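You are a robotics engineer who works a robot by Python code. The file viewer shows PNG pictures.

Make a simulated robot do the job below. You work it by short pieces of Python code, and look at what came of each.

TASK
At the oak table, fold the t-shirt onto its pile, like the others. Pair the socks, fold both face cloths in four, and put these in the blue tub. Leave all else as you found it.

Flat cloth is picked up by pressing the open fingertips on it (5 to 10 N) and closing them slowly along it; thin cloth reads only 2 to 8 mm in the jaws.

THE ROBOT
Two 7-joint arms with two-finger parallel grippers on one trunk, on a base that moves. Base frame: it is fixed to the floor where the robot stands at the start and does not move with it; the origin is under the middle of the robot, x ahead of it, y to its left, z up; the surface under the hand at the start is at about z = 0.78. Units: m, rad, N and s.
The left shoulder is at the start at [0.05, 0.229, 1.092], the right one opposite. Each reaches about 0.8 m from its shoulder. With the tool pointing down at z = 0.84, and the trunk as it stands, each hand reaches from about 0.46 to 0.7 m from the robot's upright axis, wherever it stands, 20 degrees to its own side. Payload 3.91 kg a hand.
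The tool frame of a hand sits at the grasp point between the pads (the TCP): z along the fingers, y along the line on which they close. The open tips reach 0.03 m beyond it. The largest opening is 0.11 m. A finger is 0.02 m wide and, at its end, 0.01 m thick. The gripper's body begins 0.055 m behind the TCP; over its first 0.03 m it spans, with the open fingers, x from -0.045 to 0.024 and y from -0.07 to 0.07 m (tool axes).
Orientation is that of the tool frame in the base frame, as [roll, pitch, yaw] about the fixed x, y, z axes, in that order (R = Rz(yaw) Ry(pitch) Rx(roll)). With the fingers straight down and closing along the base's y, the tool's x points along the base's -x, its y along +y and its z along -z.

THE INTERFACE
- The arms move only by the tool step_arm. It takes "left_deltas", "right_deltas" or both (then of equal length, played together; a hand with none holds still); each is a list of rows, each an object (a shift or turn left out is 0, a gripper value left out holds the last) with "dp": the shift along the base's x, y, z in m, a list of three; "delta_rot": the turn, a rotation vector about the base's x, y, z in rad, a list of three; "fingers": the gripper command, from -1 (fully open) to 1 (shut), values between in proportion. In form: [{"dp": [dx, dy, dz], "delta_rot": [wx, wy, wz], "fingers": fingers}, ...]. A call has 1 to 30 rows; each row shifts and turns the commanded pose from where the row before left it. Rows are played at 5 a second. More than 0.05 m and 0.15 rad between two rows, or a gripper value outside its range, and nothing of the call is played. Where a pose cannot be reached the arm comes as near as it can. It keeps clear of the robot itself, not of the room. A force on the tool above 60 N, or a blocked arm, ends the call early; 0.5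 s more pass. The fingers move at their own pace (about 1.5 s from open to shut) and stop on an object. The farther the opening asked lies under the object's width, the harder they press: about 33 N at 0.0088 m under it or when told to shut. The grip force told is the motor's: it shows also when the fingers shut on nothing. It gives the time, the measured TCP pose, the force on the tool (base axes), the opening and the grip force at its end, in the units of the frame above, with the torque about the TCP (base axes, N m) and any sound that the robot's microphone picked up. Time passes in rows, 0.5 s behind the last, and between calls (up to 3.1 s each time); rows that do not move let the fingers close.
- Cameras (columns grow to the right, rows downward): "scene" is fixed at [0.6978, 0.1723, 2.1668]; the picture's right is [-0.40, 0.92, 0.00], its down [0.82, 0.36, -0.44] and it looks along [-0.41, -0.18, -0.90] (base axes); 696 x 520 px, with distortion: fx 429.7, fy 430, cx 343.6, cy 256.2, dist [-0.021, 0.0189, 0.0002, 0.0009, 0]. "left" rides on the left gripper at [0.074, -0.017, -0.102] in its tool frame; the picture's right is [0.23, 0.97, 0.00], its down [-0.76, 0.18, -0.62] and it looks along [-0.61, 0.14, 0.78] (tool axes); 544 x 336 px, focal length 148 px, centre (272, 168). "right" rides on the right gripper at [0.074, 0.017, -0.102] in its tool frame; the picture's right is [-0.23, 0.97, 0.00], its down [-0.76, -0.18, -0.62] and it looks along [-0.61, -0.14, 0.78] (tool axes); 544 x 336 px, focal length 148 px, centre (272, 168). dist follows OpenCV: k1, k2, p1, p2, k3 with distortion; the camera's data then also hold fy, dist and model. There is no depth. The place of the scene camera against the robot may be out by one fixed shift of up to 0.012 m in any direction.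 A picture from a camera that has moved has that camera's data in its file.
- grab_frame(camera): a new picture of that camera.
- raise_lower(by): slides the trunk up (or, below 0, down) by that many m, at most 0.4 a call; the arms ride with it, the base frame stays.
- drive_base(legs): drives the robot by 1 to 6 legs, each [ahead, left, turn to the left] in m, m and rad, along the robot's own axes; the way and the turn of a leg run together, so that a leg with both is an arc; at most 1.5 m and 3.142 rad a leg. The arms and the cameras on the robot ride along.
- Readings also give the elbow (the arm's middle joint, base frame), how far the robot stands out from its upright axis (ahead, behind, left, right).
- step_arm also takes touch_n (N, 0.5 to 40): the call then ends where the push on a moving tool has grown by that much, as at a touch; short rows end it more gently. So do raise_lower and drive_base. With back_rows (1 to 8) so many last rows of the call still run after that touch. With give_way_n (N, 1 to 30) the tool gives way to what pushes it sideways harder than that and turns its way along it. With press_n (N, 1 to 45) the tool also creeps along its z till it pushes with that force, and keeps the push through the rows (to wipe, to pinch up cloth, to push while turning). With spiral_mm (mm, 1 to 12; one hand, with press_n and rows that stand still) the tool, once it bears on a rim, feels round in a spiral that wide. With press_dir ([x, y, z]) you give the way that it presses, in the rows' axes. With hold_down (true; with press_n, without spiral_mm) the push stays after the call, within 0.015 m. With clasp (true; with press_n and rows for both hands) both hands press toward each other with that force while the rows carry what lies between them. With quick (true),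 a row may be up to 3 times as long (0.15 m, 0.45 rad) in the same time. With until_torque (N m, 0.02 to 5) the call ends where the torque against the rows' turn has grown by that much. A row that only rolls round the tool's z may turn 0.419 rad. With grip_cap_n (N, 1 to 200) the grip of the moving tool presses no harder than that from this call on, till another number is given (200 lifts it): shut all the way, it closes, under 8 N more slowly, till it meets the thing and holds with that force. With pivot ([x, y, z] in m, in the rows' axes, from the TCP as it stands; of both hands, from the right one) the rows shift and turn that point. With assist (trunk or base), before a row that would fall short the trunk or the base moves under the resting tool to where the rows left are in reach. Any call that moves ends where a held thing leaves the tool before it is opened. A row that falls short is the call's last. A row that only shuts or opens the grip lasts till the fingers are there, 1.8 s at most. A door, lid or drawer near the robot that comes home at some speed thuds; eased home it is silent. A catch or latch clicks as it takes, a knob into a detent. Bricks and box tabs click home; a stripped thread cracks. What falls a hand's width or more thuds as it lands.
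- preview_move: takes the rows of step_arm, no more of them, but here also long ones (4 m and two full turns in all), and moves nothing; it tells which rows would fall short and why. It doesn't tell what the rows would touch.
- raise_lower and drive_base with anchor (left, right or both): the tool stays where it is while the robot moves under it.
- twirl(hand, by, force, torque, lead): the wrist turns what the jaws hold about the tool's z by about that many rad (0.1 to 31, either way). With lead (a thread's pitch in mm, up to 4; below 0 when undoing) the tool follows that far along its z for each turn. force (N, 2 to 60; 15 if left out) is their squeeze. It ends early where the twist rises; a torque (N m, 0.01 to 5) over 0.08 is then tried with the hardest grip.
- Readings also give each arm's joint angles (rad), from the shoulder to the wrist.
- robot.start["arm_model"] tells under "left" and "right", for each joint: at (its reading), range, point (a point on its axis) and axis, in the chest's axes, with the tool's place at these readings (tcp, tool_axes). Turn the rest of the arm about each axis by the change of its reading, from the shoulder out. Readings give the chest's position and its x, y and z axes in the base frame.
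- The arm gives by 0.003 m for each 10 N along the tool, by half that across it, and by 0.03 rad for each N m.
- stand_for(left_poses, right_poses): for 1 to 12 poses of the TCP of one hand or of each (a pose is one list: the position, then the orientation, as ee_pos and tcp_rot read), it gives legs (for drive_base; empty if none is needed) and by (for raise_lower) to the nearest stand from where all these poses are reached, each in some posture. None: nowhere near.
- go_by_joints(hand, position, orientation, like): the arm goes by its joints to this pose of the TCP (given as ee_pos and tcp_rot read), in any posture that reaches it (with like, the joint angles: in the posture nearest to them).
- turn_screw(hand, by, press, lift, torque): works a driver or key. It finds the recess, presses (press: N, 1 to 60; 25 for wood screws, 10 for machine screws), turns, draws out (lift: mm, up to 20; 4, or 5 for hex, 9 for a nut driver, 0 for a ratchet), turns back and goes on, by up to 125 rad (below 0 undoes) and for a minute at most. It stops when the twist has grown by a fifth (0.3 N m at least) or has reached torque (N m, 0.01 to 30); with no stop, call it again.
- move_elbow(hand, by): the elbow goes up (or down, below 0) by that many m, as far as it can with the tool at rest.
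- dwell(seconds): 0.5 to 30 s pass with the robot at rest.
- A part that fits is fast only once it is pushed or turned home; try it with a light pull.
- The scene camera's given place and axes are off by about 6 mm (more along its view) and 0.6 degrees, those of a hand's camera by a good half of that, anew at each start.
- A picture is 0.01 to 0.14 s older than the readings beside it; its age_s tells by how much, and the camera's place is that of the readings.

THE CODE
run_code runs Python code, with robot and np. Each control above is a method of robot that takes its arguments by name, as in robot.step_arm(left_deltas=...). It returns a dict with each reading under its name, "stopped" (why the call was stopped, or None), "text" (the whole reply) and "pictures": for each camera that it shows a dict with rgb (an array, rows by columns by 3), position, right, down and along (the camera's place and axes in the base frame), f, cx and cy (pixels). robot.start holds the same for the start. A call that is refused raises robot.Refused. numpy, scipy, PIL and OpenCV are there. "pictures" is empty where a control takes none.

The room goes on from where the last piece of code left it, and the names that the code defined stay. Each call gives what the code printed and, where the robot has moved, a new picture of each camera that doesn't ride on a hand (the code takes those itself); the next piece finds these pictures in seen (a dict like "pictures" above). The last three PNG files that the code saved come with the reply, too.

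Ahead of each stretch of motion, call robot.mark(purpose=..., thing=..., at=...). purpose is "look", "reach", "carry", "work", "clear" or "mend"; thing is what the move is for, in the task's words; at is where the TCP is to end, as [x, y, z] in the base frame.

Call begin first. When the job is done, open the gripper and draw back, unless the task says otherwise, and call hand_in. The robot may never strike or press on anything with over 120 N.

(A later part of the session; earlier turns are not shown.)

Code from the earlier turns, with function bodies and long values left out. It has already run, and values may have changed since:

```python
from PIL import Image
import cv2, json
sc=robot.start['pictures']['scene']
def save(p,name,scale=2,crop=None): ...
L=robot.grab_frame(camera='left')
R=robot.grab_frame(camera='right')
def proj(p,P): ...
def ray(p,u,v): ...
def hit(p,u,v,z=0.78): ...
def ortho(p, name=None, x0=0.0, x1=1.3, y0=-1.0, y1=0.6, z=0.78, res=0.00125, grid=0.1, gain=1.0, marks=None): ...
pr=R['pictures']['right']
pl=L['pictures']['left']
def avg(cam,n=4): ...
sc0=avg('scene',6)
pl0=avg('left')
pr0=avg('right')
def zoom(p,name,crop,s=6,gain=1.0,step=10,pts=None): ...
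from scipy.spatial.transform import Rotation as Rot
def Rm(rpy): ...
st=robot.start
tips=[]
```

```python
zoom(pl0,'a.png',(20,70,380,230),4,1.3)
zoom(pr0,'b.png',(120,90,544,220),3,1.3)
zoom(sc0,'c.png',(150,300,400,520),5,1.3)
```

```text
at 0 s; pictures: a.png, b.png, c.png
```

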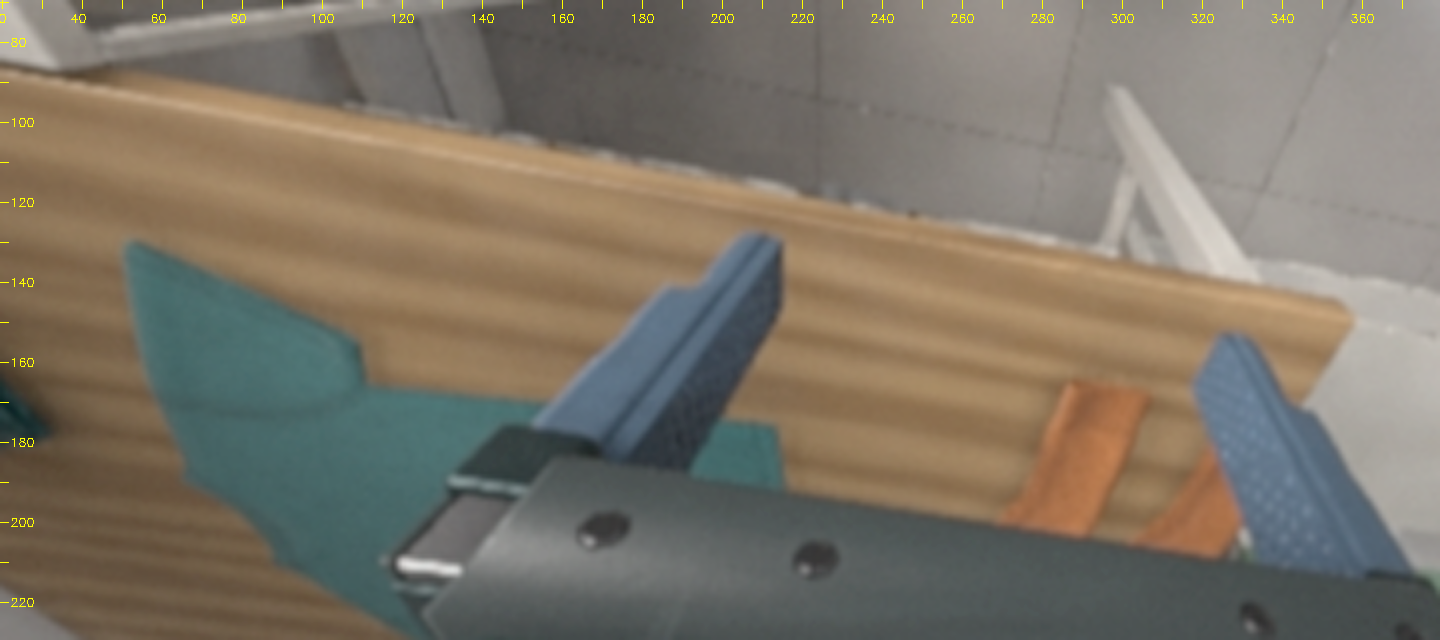

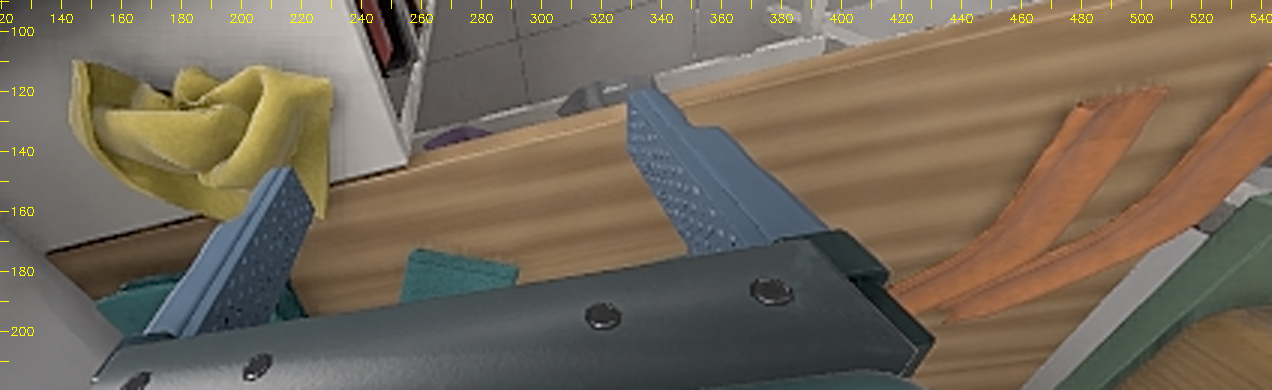

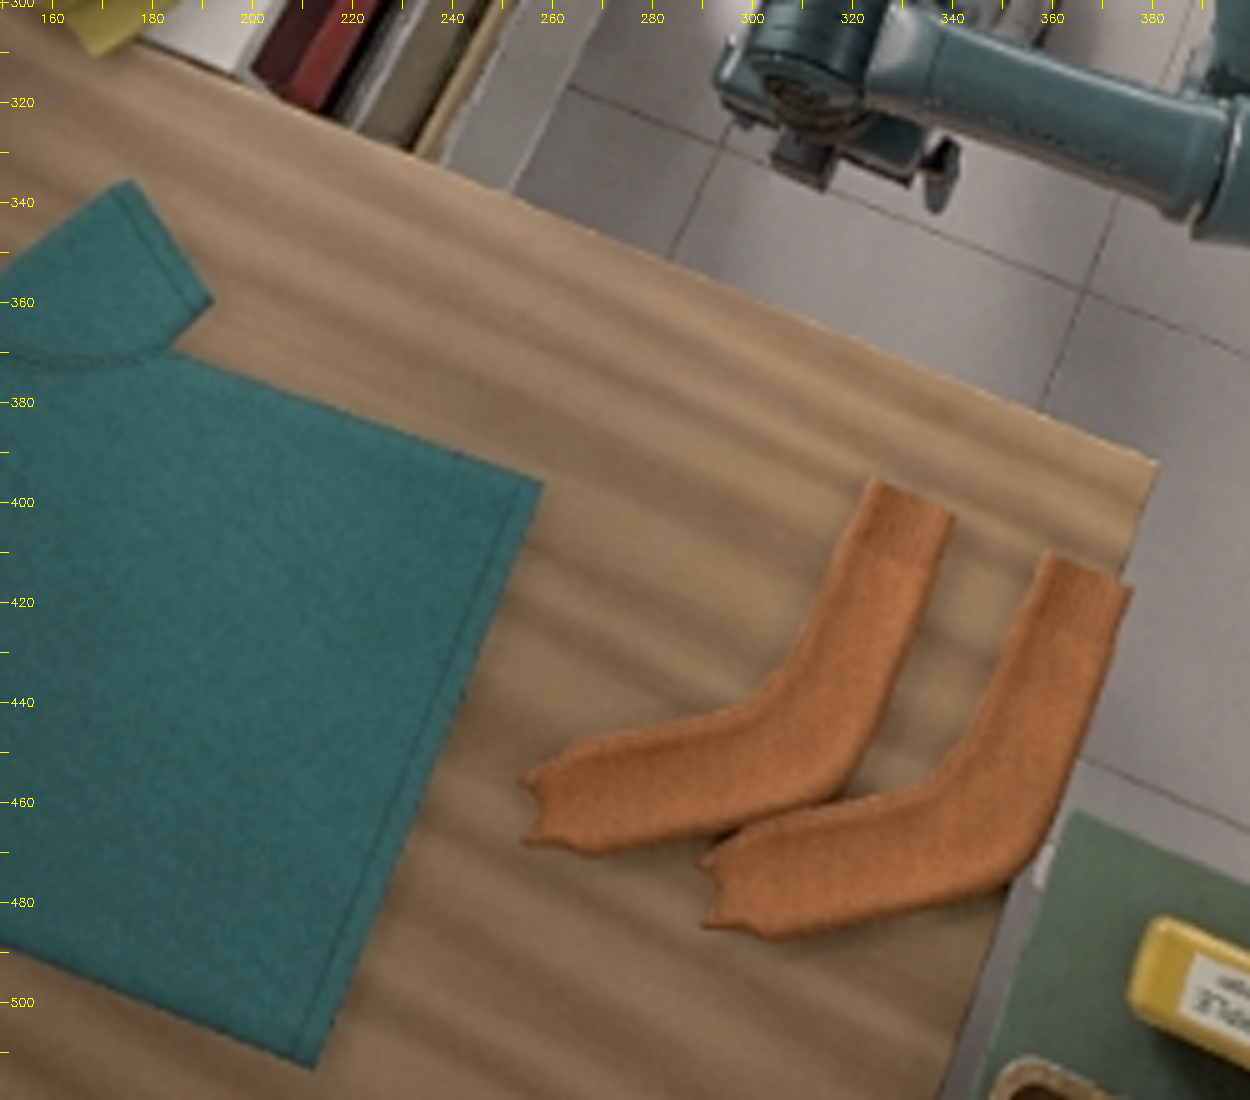

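```python
from scipy.optimize import least_squares
obs=[((175.3,335.2),(51,129),(257,172),0.002),
((192.3,359.4),(109.5,155.5),(292.3,178.3),0.002),
((184,369.4),(111,165.5),None,0.002),
((258.4,396),(213.5,176),None,0.002),
((381.4,391.8),(358,149),None,0),
((103.3,277.5),None,(135.5,174.5),0),
((324.3,395),(286.5,164.5),(479,123.5),0.006),
((340.5,402.2),(307,167.5),(508.5,118.5),0.006),
((168.5,311),None,(227.5,162.5),0.003),
((114,385),(66,189),None,0.002)]
def pert(p,d):
    q=dict(p);Rr=Rot.from_rotvec(d[3:6]).as_matrix()
    q['position']=p['position']+d[:3]
    for k in('right','down','along'):q[k]=Rr@p[k]
    return q
def res(x):
    cams=[pert(sc0,x[0:6]),pert(pl0,x[6:12]),pert(pr0,x[12:18])];z=x[18];r=[]
    for i,o in enumerate(obs):
        P=[x[19+2*i],x[20+2*i],z+o[3]]
        for c,uv in zip(cams,o[:3]):
            if uv: r+=list((proj(c,P)[0]-uv)/0.7)
    r+=list((proj(cams[0],tips[1])[0]-(336.8,340.5))/1.2)+list((proj(cams[0],tips[3])[0]-(227.5,281.3))/1.2)
    r+=list(x[0:3]/0.008)+list(x[3:6]/0.008)+list(x[6:9]/0.004)+list(x[9:12]/0.005)+list(x[12:15]/0.004)+list(x[15:18]/0.005)
    return np.array(r)
x0=np.r_[np.zeros(18),0.78,np.concatenate([hit(sc0,*o[0])[:2] for o in obs])]
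s=least_squares(res,x0);print(s.cost,s.x[:19].round(4));print(s.x[19:].reshape(-1,2).round(3));print(s.fun[:50].round(1))
DS=s.x[:6].copy();ZT=s.x[18]
def S(n=4):
    return pert(avg('scene',n),DS)
scc=pert(sc0,DS)
ortho(scc,'o.png',x0=0.25,x1=1.25,y0=-0.95,y1=0.3,z=ZT,res=0.001,gain=1.5)
```

```text
8.921148191035684 [ 3.400e-03 -2.100e-03 -5.000e-04 -4.900e-03 -6.700e-03  6.700e-03
 -6.200e-03  1.000e-03  6.000e-04  1.300e-03  2.100e-03 -5.200e-03
  0.000e+00  2.000e-03  2.000e-04  2.200e-03 -7.000e-04  2.500e-03
  7.796e-01]
[[ 0.577 -0.508]
 [ 0.624 -0.411]
 [ 0.66  -0.421]
 [ 0.635 -0.161]
 [ 0.467  0.182]
 [ 0.506 -0.863]
 [ 0.547  0.025]
 [ 0.547  0.08 ]
 [ 0.52  -0.576]
 [ 0.793 -0.593]]
[ 0.3 -0.4 -0.1 -0.   0.2  0.7 -0.   0.6  0.1 -0.9 -0.1  0.4 -0.6 -0.6
  0.6 -0.1  0.1  0.4 -0.2 -0.4 -0.5  0.1  0.4 -0.   0.  -0.7  0.3  0.4
 -0.  -0.4  0.2 -0.2  0.1  0.5  0.1 -0.1 -0.3  0.8 -0.  -0.5 -0.6  1.2
 -0.2 -1.3  0.5  0.4 -0.5  0.4  0.5 -0.3]
at 0 s; pictures: o.png
```

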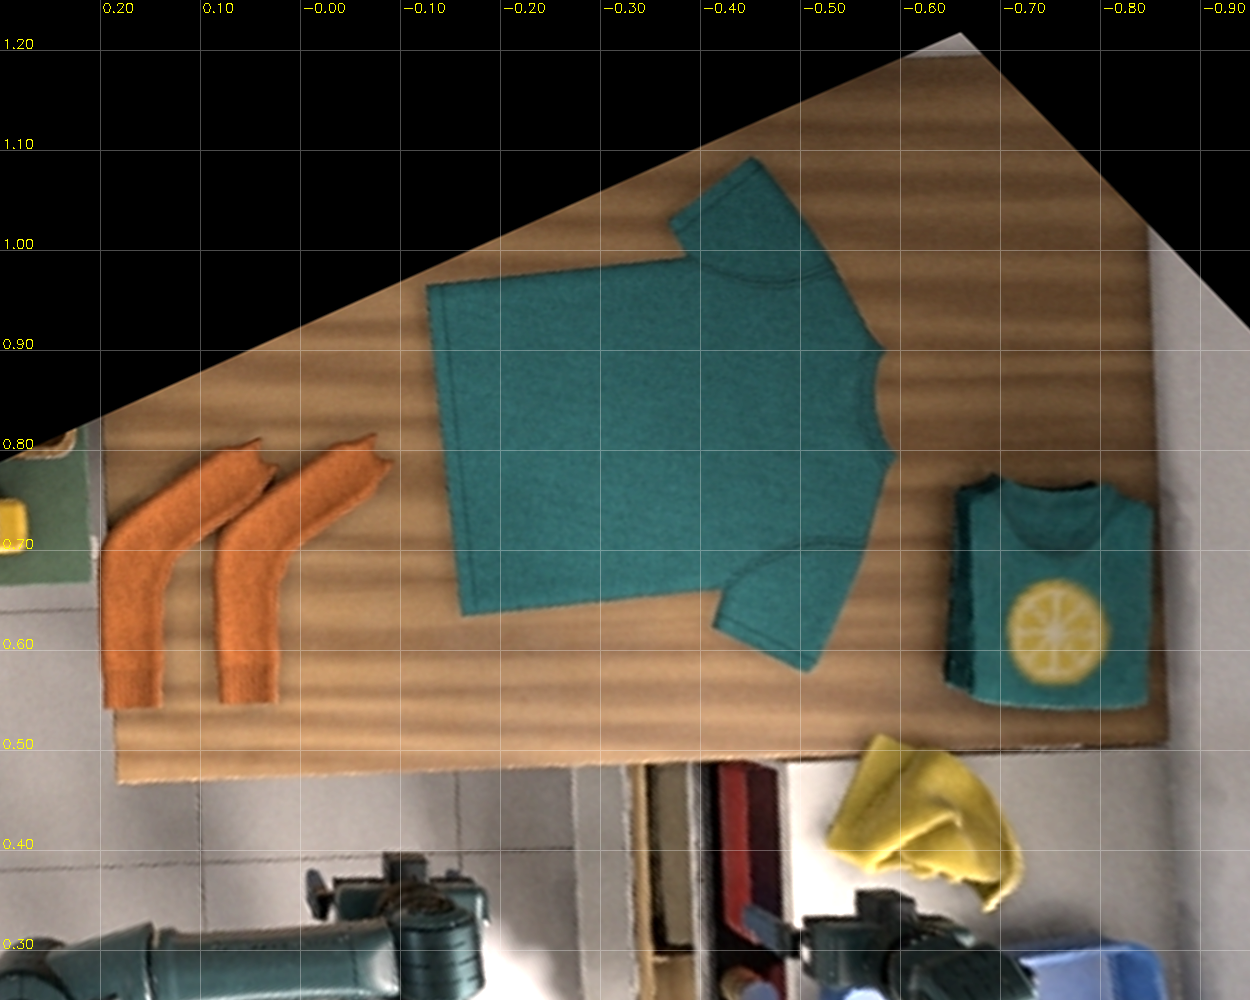

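```python
AM=robot.start['arm_model']
def fk(h,q,full=False):
    m=AM[h];T=np.eye(4);pts=[];axs=[]
    for i in range(7):
        a=np.array(m['axis'][i]);a/=np.linalg.norm(a);p=np.array(m['point'][i])
        pts.append(T[:3,:3]@p+T[:3,3]);axs.append(T[:3,:3]@a)
        th=q[i]-m['at'][i];K=np.array([[0,-a[2],a[1]],[a[2],0,-a[0]],[-a[1],a[0],0]])
        Rr=np.eye(3)+np.sin(th)*K+(1-np.cos(th))*K@K
        A=np.eye(4);A[:3,:3]=Rr;A[:3,3]=p-Rr@p;T=T@A
    P=T[:3,:3]@np.array(m['tcp'])+T[:3,3];Rr=T[:3,:3]@np.array(m['tool_axes']).T
    return (P,Rr,np.array(pts),np.array(axs)) if full else (P,Rr)
print(fk('left',AM['left']['at']),Rm(st['left_tcp_rot']).round(4))
for h in AM:
    p=np.array(AM[h]['point']);print(np.linalg.norm(p[3]-p[1]),np.linalg.norm(p[5]-p[3]),np.linalg.norm(np.array(AM[h]['tcp'])-p[5]))
def Rz(a): return Rot.from_euler('z',a).as_matrix()
R0=np.diag([-1.,1,-1])
def ori(yaw=0,tilt=0,tdir=0):
    # degrees; yaw 0: closing along y, camera toward -x; fingers lean by tilt toward azimuth tdir
    t=np.radians(tdir);ax=np.array([np.sin(t),-np.cos(t),0])
    return Rot.from_rotvec(ax*np.radians(tilt)).as_matrix()@Rz(np.radians(yaw))@R0
def ik(h,P,Rr,base=(0,0,0),cz=1.0925,q0=None,it=80):
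    B=Rz(base[2]);Pl=B.T@(np.array(P)-[base[0],base[1],cz]);Rl=B.T@Rr
    q=np.array(q0 if q0 is not None else AM[h]['at'],float);lo,hi=np.array(AM[h]['range']).T
    for _ in range(it):
        p,r,pts,axs=fk(h,q,True)
        e=np.r_[Pl-p,0.3*Rot.from_matrix(Rl@r.T).as_rotvec()]
        if np.linalg.norm(e)<3e-4:break
        J=np.vstack([np.cross(axs,p-pts).T,0.3*axs.T])
        for _2 in range(3):
            dq=J.T@np.linalg.solve(J@J.T+1e-3*np.eye(6),e)
            bad=((q<=lo+0.03)&(dq<0))|((q>=hi-0.03)&(dq>0))
            if not bad.any():break
            J[:,bad]=0
        dq*=min(1,0.25/np.abs(dq).max());q=np.clip(q+dq,lo+0.03,hi-0.03)
    return np.linalg.norm(e),q,B@pts[3]+[base[0],base[1],cz]
print(ori(0,30,0)[:,2])
for h,y in(('left',0.1),('right',-0.2)):
  for x in (0.25,0.3,0.35,0.4,0.5,0.6,0.63,0.66):
    e,q,el=ik(h,[x,y,0.81],ori(0));print(h,x,round(e,4),q.round(2),el.round(2))
```

```text
(array([ 0.4151, -0.0474, -0.1054]), array([[-1.    , -0.0065, -0.0018],
       [-0.0065,  1.    , -0.0033],
       [ 0.0019, -0.0032, -1.    ]])) [[-1.     -0.0066 -0.002 ]
 [-0.0066  1.     -0.0036]
 [ 0.002  -0.0036 -1.    ]]
0.31069654005154296 0.30065558368339007 0.1900017105186161
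0.31062728469984735 0.30063842069835317 0.19000381575115802
[ 0.5        0.        -0.8660254]
left 0.25 0.0 [ 1.32  0.63 -1.74  2.41 -1.94  1.51 -1.33] [0.3  0.39 1.02]
left 0.3 0.0 [ 1.34  0.64 -1.69  2.26 -1.88  1.49 -1.5 ] [0.3  0.4  1.03]
left 0.35 0.0002 [ 1.35  0.63 -1.66  2.1  -1.83  1.48 -1.66] [0.31 0.4  1.03]
left 0.4 0.0 [ 1.36  0.59 -1.63  1.91 -1.79  1.47 -1.8 ] [0.31 0.39 1.04]
left 0.5 0.0001 [ 1.38  0.45 -1.59  1.48 -1.74  1.46 -2.1 ] [0.33 0.35 1.04]
left 0.6 0.0001 [ 1.4   0.19 -1.56  0.85 -1.69  1.45 -2.48] [0.35 0.27 1.04]
left 0.63 0.0003 [ 1.41  0.03 -1.54  0.5  -1.67  1.44 -2.67] [0.36 0.22 1.04]
left 0.66 0.0161 [ 1.42 -0.14 -1.53  0.13 -1.66  1.4  -2.87] [0.35 0.17 1.05]
right 0.25 0.0113 [-1.04  2.46  0.52  2.48  1.28 -0.83  1.68] [ 0.27 -0.42  1.2 ]
right 0.3 0.0002 [-0.99  2.5   0.5   2.36  1.42 -0.77  1.53] [ 0.27 -0.41  1.22]
right 0.35 0.0001 [-1.01  2.54  0.54  2.19  1.6  -0.76  1.33] [ 0.28 -0.4   1.22]
right 0.4 0.0002 [-1.09  2.54  0.62  2.    1.72 -0.83  1.14] [ 0.29 -0.4   1.2 ]
right 0.5 0.0381 [-1.12  2.54  0.68  1.72  1.91 -0.88  0.84] [ 0.29 -0.4   1.19]
right 0.6 0.098 [-1.12  2.54  0.69  1.54  2.01 -0.87  0.64] [ 0.29 -0.4   1.19]
right 0.63 0.1181 [-1.12  2.54  0.69  1.5   2.03 -0.86  0.6 ] [ 0.29 -0.4   1.19]
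right 0.66 0.1388 [-1.12  2.54  0.69  1.46  2.05 -0.85  0.56] [ 0.29 -0.39  1.19]
at 0 s; pictures: none, as the robot has not moved
```

```python
ST=robot.start
def cur(h): return np.array(ST[h+'_ee_pos']),Rm(ST[h+'_tcp_rot'])
def pv(h,wps):
    p,r=cur(h);rows=[]
    for P,Rr in wps:
        rows.append({'dp':list(map(float,np.array(P)-p)),'delta_rot':list(map(float,Rot.from_matrix(Rr@r.T).as_rotvec()))});p=np.array(P);r=Rr
    return robot.preview_move(**{h+'_deltas':rows})
for P,o in (([0.3,-0.25,0.81],ori(0)),([0.3,-0.25,0.81],ori(90)),([0.3,-0.25,0.81],ori(-90)),([0.64,-0.25,0.81],ori(0)),([0.75,-0.25,0.81],ori(0,40,0))):
    r=pv('right',[(P,o)]);print(P,r['text'])
print(r.keys())
```

```text
[0.3, -0.25, 0.81] every row is in reach
[0.3, -0.25, 0.81] every row is in reach
[0.3, -0.25, 0.81] every row is in reach
[0.64, -0.25, 0.81] right hand would fall short: row 1 (row 1: joint 1, 2 at its end (1 is at the shoulder); short by 0.113 m and 0.0 rad; another posture of the arm reaches the last pose; with assist the robot looks for a place from which the rows are in reach)
[0.75, -0.25, 0.81] right hand would fall short: row 1 (row 1: joint 1, 2 at its end (1 is at the shoulder); short by 0.138 m and 0.209 rad; another posture of the arm reaches the last pose; with assist the robot looks for a place from which the rows are in reach)
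dict_keys(['stopped', 'text', 'right hand would fall short', 'pictures'])
at 0 s; pictures: scene
```

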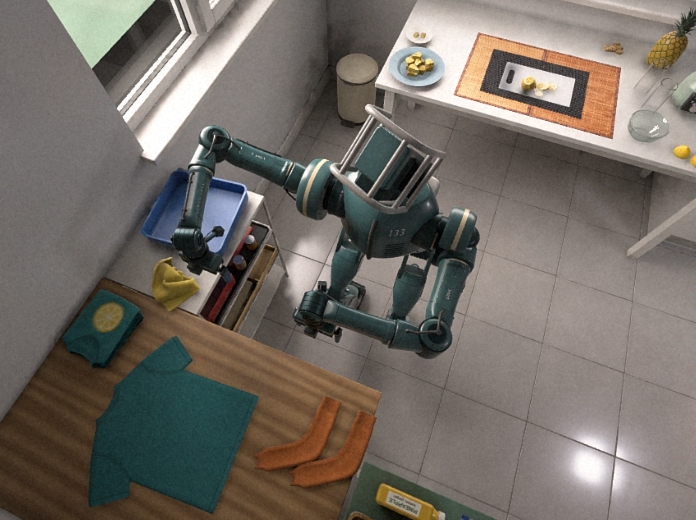

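```python
for uv in ((352,22),(334,18),(360,22),(374,0)):
    d=ray(pl0,*uv)
    print(uv,[ (pl0['position']+d*(z-pl0['position'][2])/d[2]).round(3) for z in (0.6,0.5,0.4,0.05)])
zoom(scc,'a.png',(290,150,480,360),6,1.8,pts=[[x,y,z] for x,y,z in[(0,0.137,0),(0,-0.137,0),(0.15,0.137,0.0),(0.15,-0.137,0.0),(0.15,0,0.95),(0.15,0.137,0.45),(0.15,-0.137,0.45)]])
print(proj(scc,[(0,0.137,0),(0,-0.137,0),(0.15,0.137,0.0),(0.15,-0.137,0.0),(0.15,0,0.95),(0.15,0.137,0.45),(0.15,-0.137,0.45)]).round())
zoom(pl0,'b.png',(300,0,420,60),8,1.8)
r=robot.stand_for(left_poses=[[0.93,-0.15,0.81,np.pi,0,-np.pi/2]],right_poses=[[1.04,-0.41,0.81,np.pi,0,np.pi/2]]);print(r['text'])
```

```text
(352, 22) [array([0.244, 0.105, 0.6  ]), array([0.224, 0.139, 0.5  ]), array([0.204, 0.174, 0.4  ]), array([0.135, 0.296, 0.05 ])]
(334, 18) [array([0.248, 0.06 , 0.6  ]), array([0.229, 0.086, 0.5  ]), array([0.21 , 0.111, 0.4  ]), array([0.143, 0.201, 0.05 ])]
(360, 22) [array([0.239, 0.123, 0.6  ]), array([0.219, 0.162, 0.5  ]), array([0.198, 0.2  , 0.4  ]), array([0.125, 0.335, 0.05 ])]
(374, 0) [array([0.201, 0.132, 0.6  ]), array([0.173, 0.173, 0.5  ]), array([0.144, 0.213, 0.4  ]), array([0.044, 0.355, 0.05 ])]
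[[396. 327.]
 [348. 306.]
 [385. 353.]
 [336. 332.]
 [369. 263.]
 [394. 327.]
 [334. 301.]]
legs: None
by: None
at 0 s; pictures: scene, a.png, b.png
```

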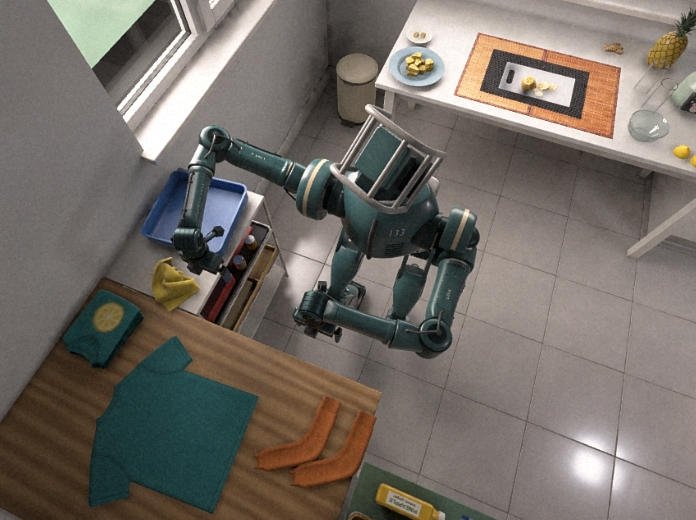

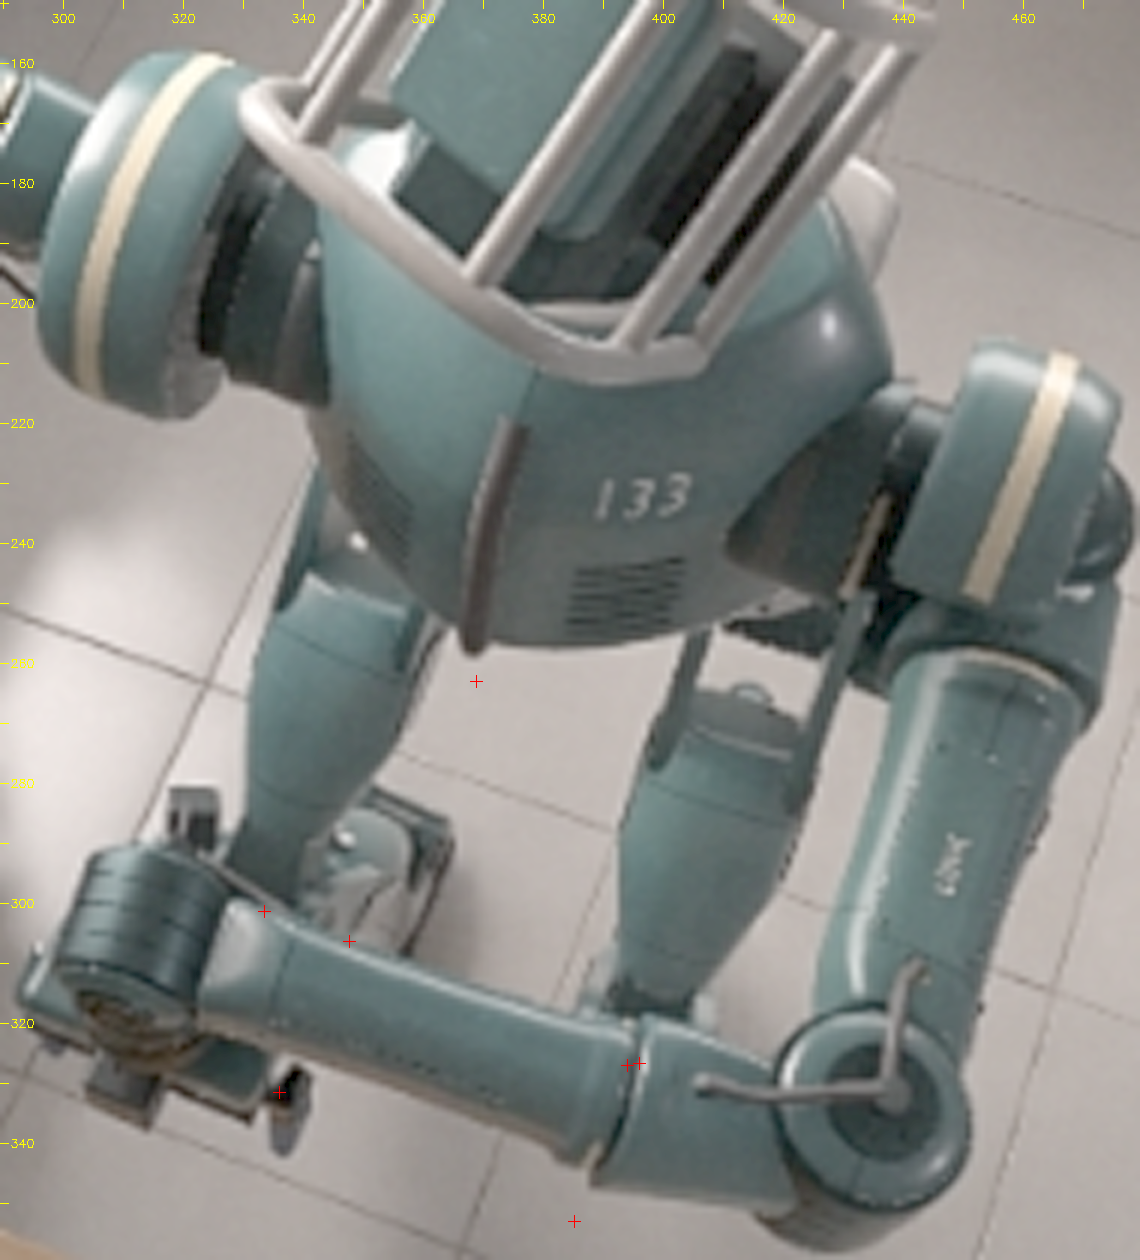

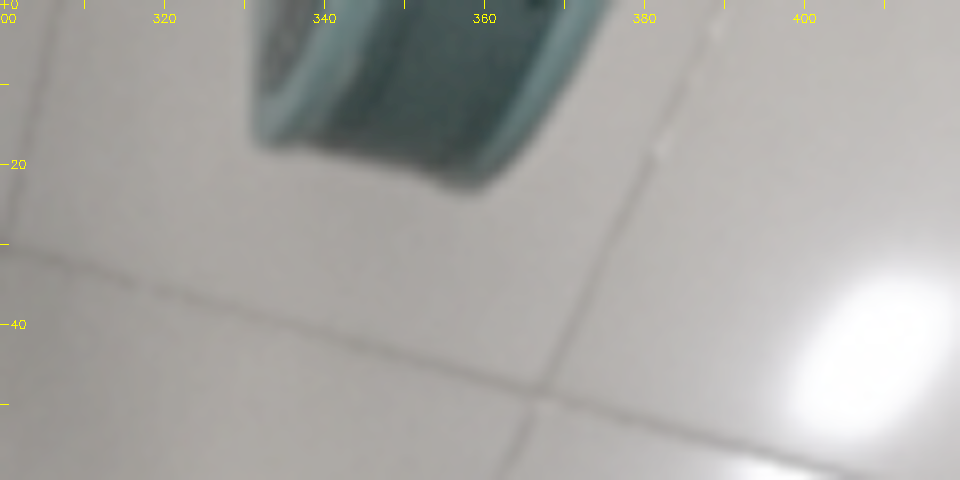

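```python
def pose(P,Rr): return list(map(float,P))+list(map(float,Rot.from_matrix(Rr).as_euler('xyz')))
for x in (0.7,0.8,0.85,0.9,0.95,1.0):
    r=robot.stand_for(left_poses=[pose([x,0.0,0.81],ori(90))],right_poses=[pose([x,-0.4,0.81],ori(-90))]);print(x,r['text'].replace('\n',' '))
for P in ([0.75,-0.73,0.86],[0.55,-0.73,0.86],[0.15,-0.66,0.86]):
    r=robot.stand_for(left_poses=[pose(P,ori(0))]);print(P,r['text'].replace('\n',' '))
    r=robot.stand_for(right_poses=[pose(P,ori(0))]);print(P,r['text'].replace('\n',' '))
r=robot.stand_for(left_poses=[pose([1.05,0.1,0.82],ori(0,45,0))]);print(r['text'])
```

```text
0.7 legs: [[0.225, -0.075, 0.0]] by: 0.0
0.8 legs: [[0.3, -0.15, 0.0]] by: 0.0
0.85 legs: [[0.3, -0.15, 0.0]] by: -0.1
0.9 legs: [[0.3, -0.15, 0.0]] by: -0.1
0.95 legs: None by: None
1.0 legs: None by: None
[0.75, -0.73, 0.86] legs: None by: None
[0.75, -0.73, 0.86] legs: [[0.3, -0.15, 0.0], [0.0, 0.0, 0.262]] by: 0.0
[0.55, -0.73, 0.86] legs: [[0.225, -0.15, 0.0], [0.0, 0.0, -1.571]] by: 0.0
[0.55, -0.73, 0.86] legs: [[0.225, -0.15, 0.0]] by: 0.0
[0.15, -0.66, 0.86] legs: [[0.0, -0.15, 0.0], [0.0, 0.0, -1.571]] by: 0.0
[0.15, -0.66, 0.86] legs: [] by: 0.0
legs: [[0.225, -0.075, 0.0], [0.0, 0.0, -1.047]]
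by: -0.1
at 0 s; pictures: scene
```

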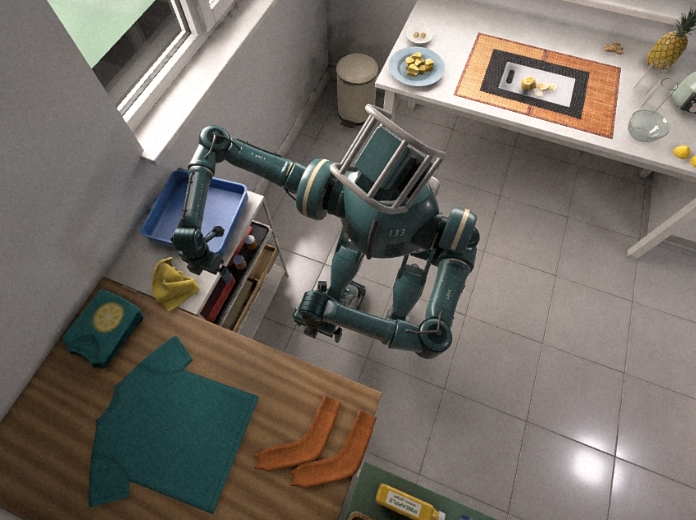

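```python
def upd(r):
    global ST
    if 'left_ee_pos' in r or 'right_ee_pos' in r:
        ST={**ST,**r}
    return r
def show(r=None):
    r=r or ST
    print('t',r.get('time_s'),'stopped',r.get('stopped'),'base',r.get('robot x, y, heading'),'chest',r.get('chest position'),'out',r.get('stands out'))
    for h in('left','right'):
        if h+'_ee_pos' in r: print(h,r[h+'_ee_pos'],r[h+'_tcp_rot'],'F',r[h+'_contact_force'],'w',r[h+'_grip_width'],r[h+'_finger_force'],'q',np.round(r[h+'_joint angles'],2),'el',r[h+'_elbow'])
def fw(w): return float(np.clip(1-w/0.055,-1,1))
from scipy.spatial.transform import Slerp
from scipy.interpolate import PchipInterpolator
WCMD={'left':0.11,'right':0.11}
def path(h,wps,n,ease=True,start=None):
    # wps: list of (t in 0..1, P, R or None, w or None); smooth curve through them, n rows
    p,r=start or cur(h);ts=[0];Ps=[p];Rs=[r];Ws=[WCMD[h]]
    for t,P,Rr,w in wps:
        ts.append(t);Ps.append(np.array(P,float));Rs.append(Rs[-1] if Rr is None else Rr);Ws.append(Ws[-1] if w is None else w)
    s=np.arange(1,n+1)/n
    if ease: s=0.35*s+0.65*(0.5-0.5*np.cos(np.pi*s))
    s=np.clip(s,0,1)
    Pq=PchipInterpolator(ts,np.array(Ps))(s);Rq=Slerp(ts,Rot.from_matrix(Rs))(s).as_matrix();Wq=np.interp(s,ts,Ws)
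    return list(zip(Pq,Rq,Wq))
def torows(h,poses):
    p,r=cur(h);rows=[];wl=WCMD[h]
    for i,(P,Rr,w) in enumerate(poses):
        row={'dp':[float(v) for v in np.array(P)-p],'delta_rot':[float(v) for v in Rot.from_matrix(Rr@r.T).as_rotvec()]}
        if w is not None and (abs(w-wl)>=0.004 or (i==len(poses)-1 and abs(w-wl)>1e-6 and (w>0.012 or w==0))):
            row['fingers']=fw(w);wl=w
        rows.append(row);p=np.array(P);r=Rr
    return rows,wl
def play(L=None,R=None,check=True,dry=False,**kw):
    a={};wl={}
    for h,ps in(('left',L),('right',R)):
        if ps is not None: a[h+'_deltas'],wl[h]=torows(h,ps)
    mx=max(np.linalg.norm(r['dp']) for v in a.values() for r in v);mr=max(np.linalg.norm(r['delta_rot']) for v in a.values() for r in v)
    if check or dry:
        t=robot.preview_move(**a)['text']
        if dry or 'every row is in reach' not in t:
            print('PREVIEW',t,'max step',round(mx,3),round(mr,3))
            if dry: return
            raise RuntimeError('not in reach')
    r=upd(robot.step_arm(**a,**kw));WCMD.update(wl)
    if r['stopped']: print('STOPPED',r['stopped'])
    return r
def drive_to(x,y,th,**kw):
    bx,by,bt=ST['robot x, y, heading'];d=Rz(-bt)@np.array([x-bx,y-by,0]);dt=th-bt
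    if abs(dt)>1e-3:  # arc: chord -> leg
        k=(dt/2)/np.sin(dt/2);d=k*Rz(-dt/2)@d
    return upd(robot.drive_base(legs=[[float(d[0]),float(d[1]),float(dt)]],**kw))
O=np.array([0.80,-0.1435,0]);U=np.array([0.104,-0.9946,0]);V=np.array([0.9946,0.104,0]);Z=np.array([0,0,1.])
def sh(u,v,z=0.81): return O+u*U+v*V+z*Z
PL=sh(0.027,-0.132);PR=sh(0.33,-0.218);print(PL,PR)
B=(0.19,-0.15,0)
qR=[1.3,0.7,1.7,1.9,1.8,-1.5,0.3]
for h,P,yaw,q0 in(('left',PL,96,None),('right',PR,-84,qR)):
    for d in([0,0,0.13],[0,0,0],[-0.16,0,0.01],[-0.11,0,0.02],[0.06,0,0.02]):
        e,q,el=ik(h,P+d,ori(yaw),B,q0=q0);print(h,d,round(e,4),q.round(2),el.round(2))
e,qRt,el=ik('right',PR+[0,0,0.13],ori(-84),B,q0=qR)
for s_ in np.linspace(0,1,6):
    q=np.array(AM['right']['at'])*(1-s_)+qRt*s_;p,r,pts,_=fk('right',q,True);print((p+[B[0],B[1],1.0925]).round(2),(pts[3]+[B[0],B[1],1.0925]).round(2),r[:,2].round(2))
ortho(scc,'o.png',x0=0.45,x1=1.15,y0=-0.9,y1=0.0,z=0.78,res=0.0008,gain=1.5,marks=[PL,PR,sh(0,-0.087),sh(0.43,-0.087),sh(0,0.087),sh(0.43,0.087),sh(0.027,0.132),sh(0.33,0.218)])
```

```text
[ 0.6715208 -0.1840822  0.81     ] [ 0.6174972 -0.49439    0.81     ]
left [0, 0, 0.13] 0.0 [ 1.61  0.1  -1.51  1.32 -1.55  1.65 -0.25] [0.55 0.09 1.11]
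left [0, 0, 0] 0.0 [ 1.39  0.09 -1.61  1.28 -1.73  1.46 -0.27] [0.55 0.09 1.04]
left [-0.16, 0, 0.01] 0.0 [ 1.38  0.18 -1.67  1.9  -1.79  1.51  0.27] [0.54 0.11 1.03]
left [-0.11, 0, 0.02] 0.0 [ 1.41  0.18 -1.63  1.75 -1.74  1.51  0.11] [0.54 0.12 1.04]
left [0.06, 0, 0.02] 0.0 [ 1.43 -0.03 -1.58  0.94 -1.68  1.48 -0.5 ] [0.55 0.05 1.05]
right [0, 0, 0.13] 0.1519 [ 2.94  0.46  2.54  2.2   2.83 -0.41  1.02] [ 0.31 -0.53  1.36]
right [0, 0, 0] 0.1647 [ 2.8   0.67  2.54  2.22  2.83 -0.18  0.93] [ 0.33 -0.58  1.31]
right [-0.16, 0, 0.01] 0.0531 [ 2.67  0.49  2.54  2.46  2.83 -0.01  1.02] [ 0.38 -0.54  1.32]
right [-0.11, 0, 0.02] 0.0824 [ 2.75  0.52  2.54  2.37  2.83 -0.12  1.01] [ 0.36 -0.54  1.33]
right [0.06, 0, 0.02] 0.2057 [ 2.87  0.69  2.54  2.16  2.83 -0.24  0.92] [ 0.32 -0.59  1.31]
[ 0.58 -0.57  1.01] [ 0.29 -0.66  1.21] [ 0. -0. -1.]
[ 0.51 -0.49  1.34] [ 0.24 -0.69  1.14] [ 0.8   0.52 -0.3 ]
[ 0.15 -0.5   1.43] [ 0.28 -0.69  1.08] [0.26 0.72 0.64]
[-0.06 -0.58  1.13] [ 0.37 -0.66  1.1 ] [-0.74  0.56  0.37]
[ 0.16 -0.63  0.84] [ 0.41 -0.61  1.23] [-0.74  0.24 -0.62]
[ 0.5  -0.58  0.92] [ 0.31 -0.53  1.36] [ 0.16  0.02 -0.99]
at 0 s; pictures: o.png
```

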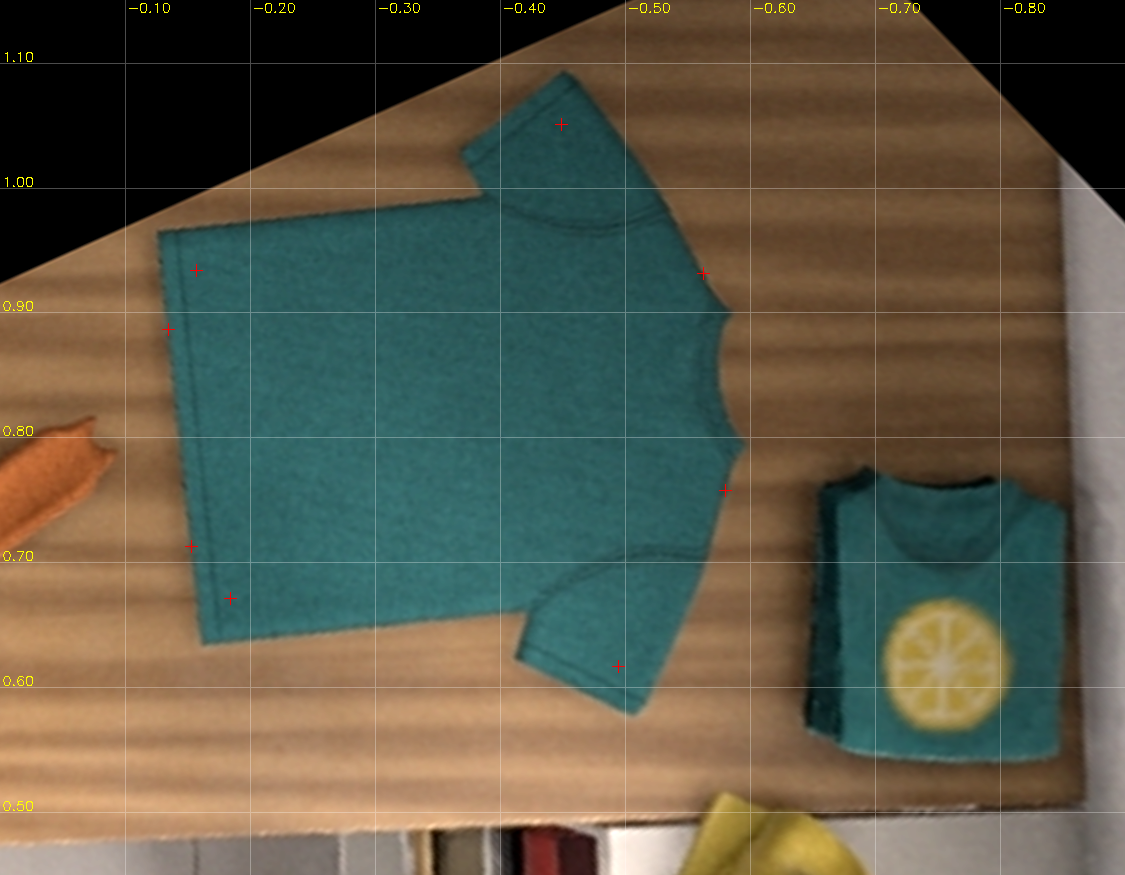

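```python
for qR in ([1.3,0.6,-1.6,1.7,1.4,-1.5,1.5],[1.3,0.6,-1.6,1.7,-1.75,1.5,-1.0]):
  for d in([0,0,0.13],[0,0,0],[-0.16,0,0.01],[-0.11,0,0.02],[0.1,0,0.02]):
    e,q,el=ik('right',PR+d,ori(-84),B,q0=qR);print(d,round(e,4),q.round(2),el.round(2))
e,qRt,el=ik('right',PR+[0,0,0.15],ori(-84),B,q0=[1.3,0.6,-1.6,1.7,1.4,-1.5,1.5])
for s_ in np.linspace(0,1,8):
    q=np.array(AM['right']['at'])*(1-s_)+qRt*s_;p,r,pts,_=fk('right',q,True);print((p+[B[0],B[1],1.0925]).round(2),(pts[3]+[B[0],B[1],1.0925]).round(2),r[:,2].round(2))
print(qRt)
```

```text
[0, 0, 0.13] 0.0 [ 1.52  1.2  -1.39  1.86  1.59 -1.7   2.13] [ 0.37 -0.66  1.09]
[0, 0, 0] 0.0001 [ 1.28  1.18 -1.51  1.82  1.41 -1.4   2.12] [ 0.37 -0.66  1.05]
[-0.16, 0, 0.01] 0.0001 [ 1.21  1.62 -1.57  2.4   1.31 -1.31  2.27] [ 0.24 -0.69  1.09]
[-0.11, 0, 0.02] 0.0001 [ 1.26  1.49 -1.53  2.25  1.38 -1.38  2.24] [ 0.28 -0.69  1.08]
[0.1, 0, 0.02] 0.0001 [ 1.36  0.91 -1.48  1.38  1.46 -1.47  1.93] [ 0.44 -0.61  1.05]
[0, 0, 0.13] 0.0 [ 1.54  1.2  -1.41  1.86 -1.54  1.7  -1.02] [ 0.37 -0.66  1.09]
[0, 0, 0] 0.0001 [ 1.31  1.18 -1.54  1.82 -1.72  1.39 -1.02] [ 0.37 -0.66  1.06]
[-0.16, 0, 0.01] 0.0 [ 1.25  1.62 -1.61  2.4  -1.83  1.32 -0.87] [ 0.24 -0.69  1.09]
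[-0.11, 0, 0.02] 0.0001 [ 1.3   1.49 -1.56  2.25 -1.76  1.38 -0.9 ] [ 0.28 -0.69  1.08]
[0.1, 0, 0.02] 0.0001 [ 1.38  0.91 -1.5   1.38 -1.67  1.46 -1.21] [ 0.44 -0.61  1.05]
[ 0.58 -0.57  1.01] [ 0.29 -0.66  1.21] [ 0. -0. -1.]
[ 0.56 -0.6   1.  ] [ 0.26 -0.68  1.18] [ 0.02  0.04 -1.  ]
[ 0.55 -0.61  0.98] [ 0.25 -0.68  1.15] [ 0.02  0.1  -0.99]
[ 0.55 -0.61  0.95] [ 0.25 -0.69  1.11] [ 0.02  0.16 -0.99]
[ 0.56 -0.58  0.94] [ 0.27 -0.69  1.09] [ 0.    0.19 -0.98]
[ 0.58 -0.55  0.93] [ 0.3  -0.68  1.07] [-0.01  0.18 -0.98]
[ 0.6  -0.52  0.94] [ 0.34 -0.67  1.07] [-0.02  0.12 -0.99]
[ 0.62 -0.49  0.96] [ 0.37 -0.66  1.1 ] [ 0. -0. -1.]
[ 1.56231361  1.19279145 -1.37611495  1.85102042  1.61982541 -1.75101172
  2.12839909]
at 0 s; pictures: none, as the robot has not moved
```

```python
robot.mark(purpose='reach',thing='t-shirt',at=[float(v) for v in PR])
r=drive_to(0.19,-0.15,0.0);show(r);print(r['text'][-300:])
P=PR+[0,0,0.13]
r=upd(robot.go_by_joints(hand='right',position=[float(v) for v in P],orientation=pose(P,ori(-84))[3:],like=[float(v) for v in qRt]));show(r)
pl=avg('left',2);pr=avg('right',2)
zoom(pl,'l.png',(0,0,544,336),2,1.2,pts=[PL-[0,0,0.03]]);zoom(pr,'r.png',(0,0,544,336),2,1.2,pts=[PR-[0,0,0.03],sh(0.339,-0.26,0.78),sh(0.248,-0.203,0.78)])
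```

```text
t 2.0 stopped None base [0.189, -0.1429, -0.002] chest [0.1887, -0.146, 1.0924] out [0.46, 0.3, 0.3, 0.58]
left [0.6036, -0.1948, 0.9873] [-3.138, -0.002, -3.138] F [0.3, 0.2, 0.0] w 0.11 0.0 q [ 1.66  0.11 -1.41  1.54 -1.48  1.74 -1.69] el [0.5492, 0.0961, 1.124]
right [0.5755, -0.5685, 1.0071] [-3.137, 0.005, 3.136] F [0.5, -0.1, 0.0] w 0.11 0.0 q [-0.26  1.98  0.31  1.84  1.95 -1.49  0.37] el [0.2882, -0.6581, 1.212]
2, 0.374]
right_elbow: [0.2882, -0.6581, 1.212]
trunk travel left (down, up): [-0.312, 0.191]
robot x, y, heading: [0.189, -0.1429, -0.002]
stands out: [0.46, 0.3, 0.3, 0.58]
chest position: [0.1887, -0.146, 1.0924]
chest axes: [[1.0, -0.0035, 0.0005], [0.0035, 1.0, -0.0004], [-0.0005, 0.0004, 1.0]]
t 5.9 stopped None base [0.1894, -0.1432, -0.002] chest [0.1896, -0.1467, 1.093] out [0.5, 0.3, 0.3, 0.58]
left [0.6046, -0.1956, 0.987] [-3.138, -0.002, -3.138] F [-0.1, 0.0, 0.0] w 0.11 0.1 q [ 1.66  0.11 -1.42  1.54 -1.48  1.74 -1.69] el [0.5491, 0.096, 1.1249]
right [0.6179, -0.4943, 0.9399] [3.14, 0.002, 1.679] F [-0.3, 0.0, 0.1] w 0.11 0.1 q [ 1.47  1.2  -1.34  1.85  1.57 -1.72  2.11] el [0.369, -0.6579, 1.085]
at 6 s; pictures: scene, l.png, r.png
```

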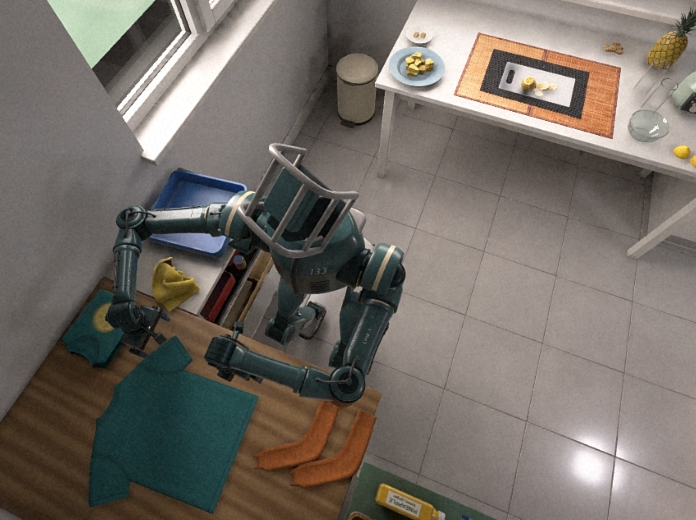

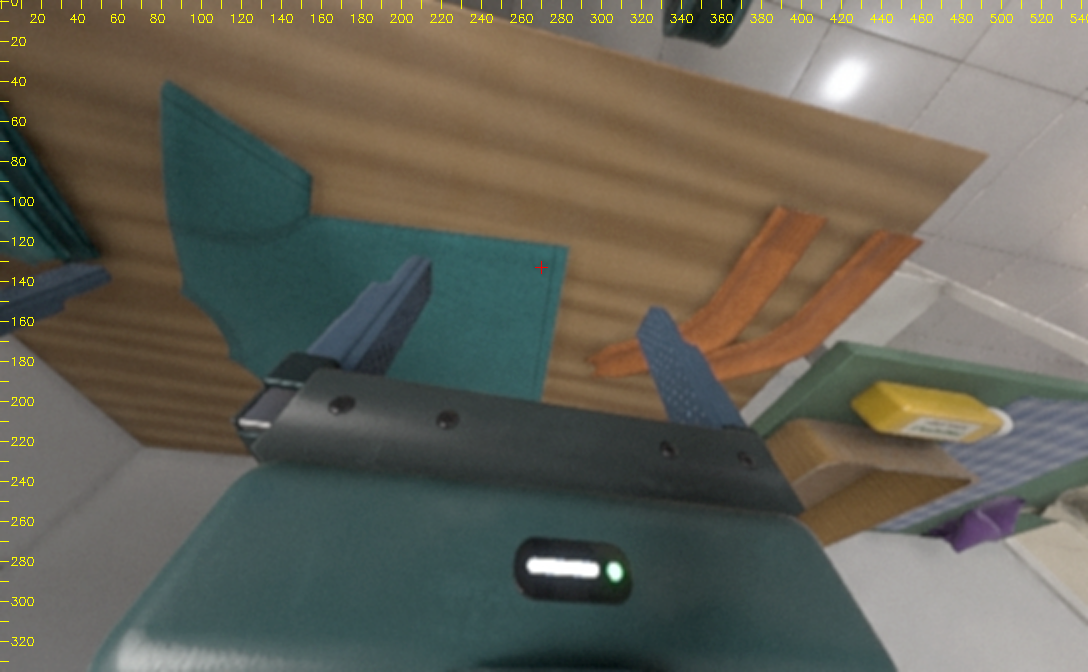

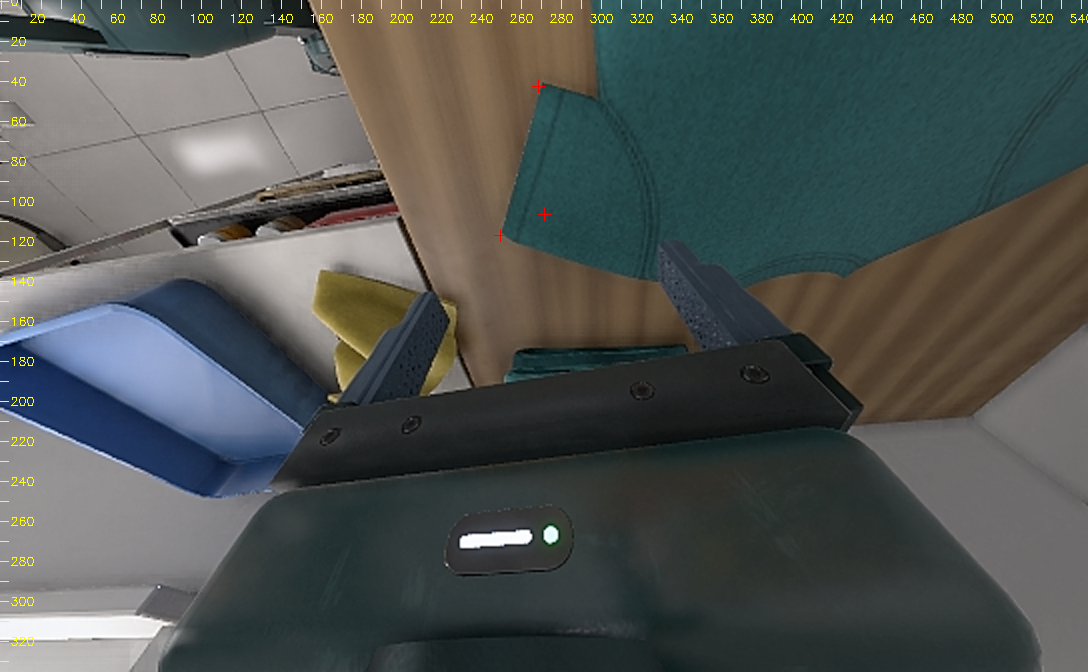

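```python
robot.mark(purpose='reach',thing='t-shirt',at=[float(v) for v in PL])
Lp=path('left',[(1,PL+[0,0,0.09],ori(96),0.04)],16)
Rp=path('right',[(1,PR+[0,0,0.09],ori(-84),0.04)],16)
r=play(Lp,Rp);show(r);print(r['pictures'].keys())
pl=avg('left',3);pr=avg('right',2)
zoom(pl,'l.png',(0,0,544,336),2.5,1.2,pts=[PL-[0,0,0.03],sh(0,-0.166,0.78),[1.08,0.15,0.78]]);zoom(pr,'r.png',(0,0,544,336),2,1.2,pts=[PR-[0,0,0.03],sh(0.339,-0.26,0.78),sh(0.248,-0.203,0.78)])
```

```text
t 9.7 stopped None base [0.1894, -0.1432, -0.002] chest [0.1896, -0.1467, 1.093] out [0.54, 0.3, 0.3, 0.58]
left [0.6708, -0.1838, 0.9001] [-3.138, -0.002, -1.466] F [0.0, 0.1, -0.1] w 0.0388 0.1 q [ 1.54  0.1  -1.54  1.33 -1.61  1.59 -0.24] el [0.5509, 0.0919, 1.0849]
right [0.618, -0.4945, 0.9002] [3.14, 0.002, 1.672] F [0.0, 0.0, 0.1] w 0.0418 0.0 q [ 1.39  1.2  -1.36  1.86  1.52 -1.63  2.11] el [0.3659, -0.6578, 1.074]
dict_keys([])
at 10 s; pictures: scene, l.png, r.png
```

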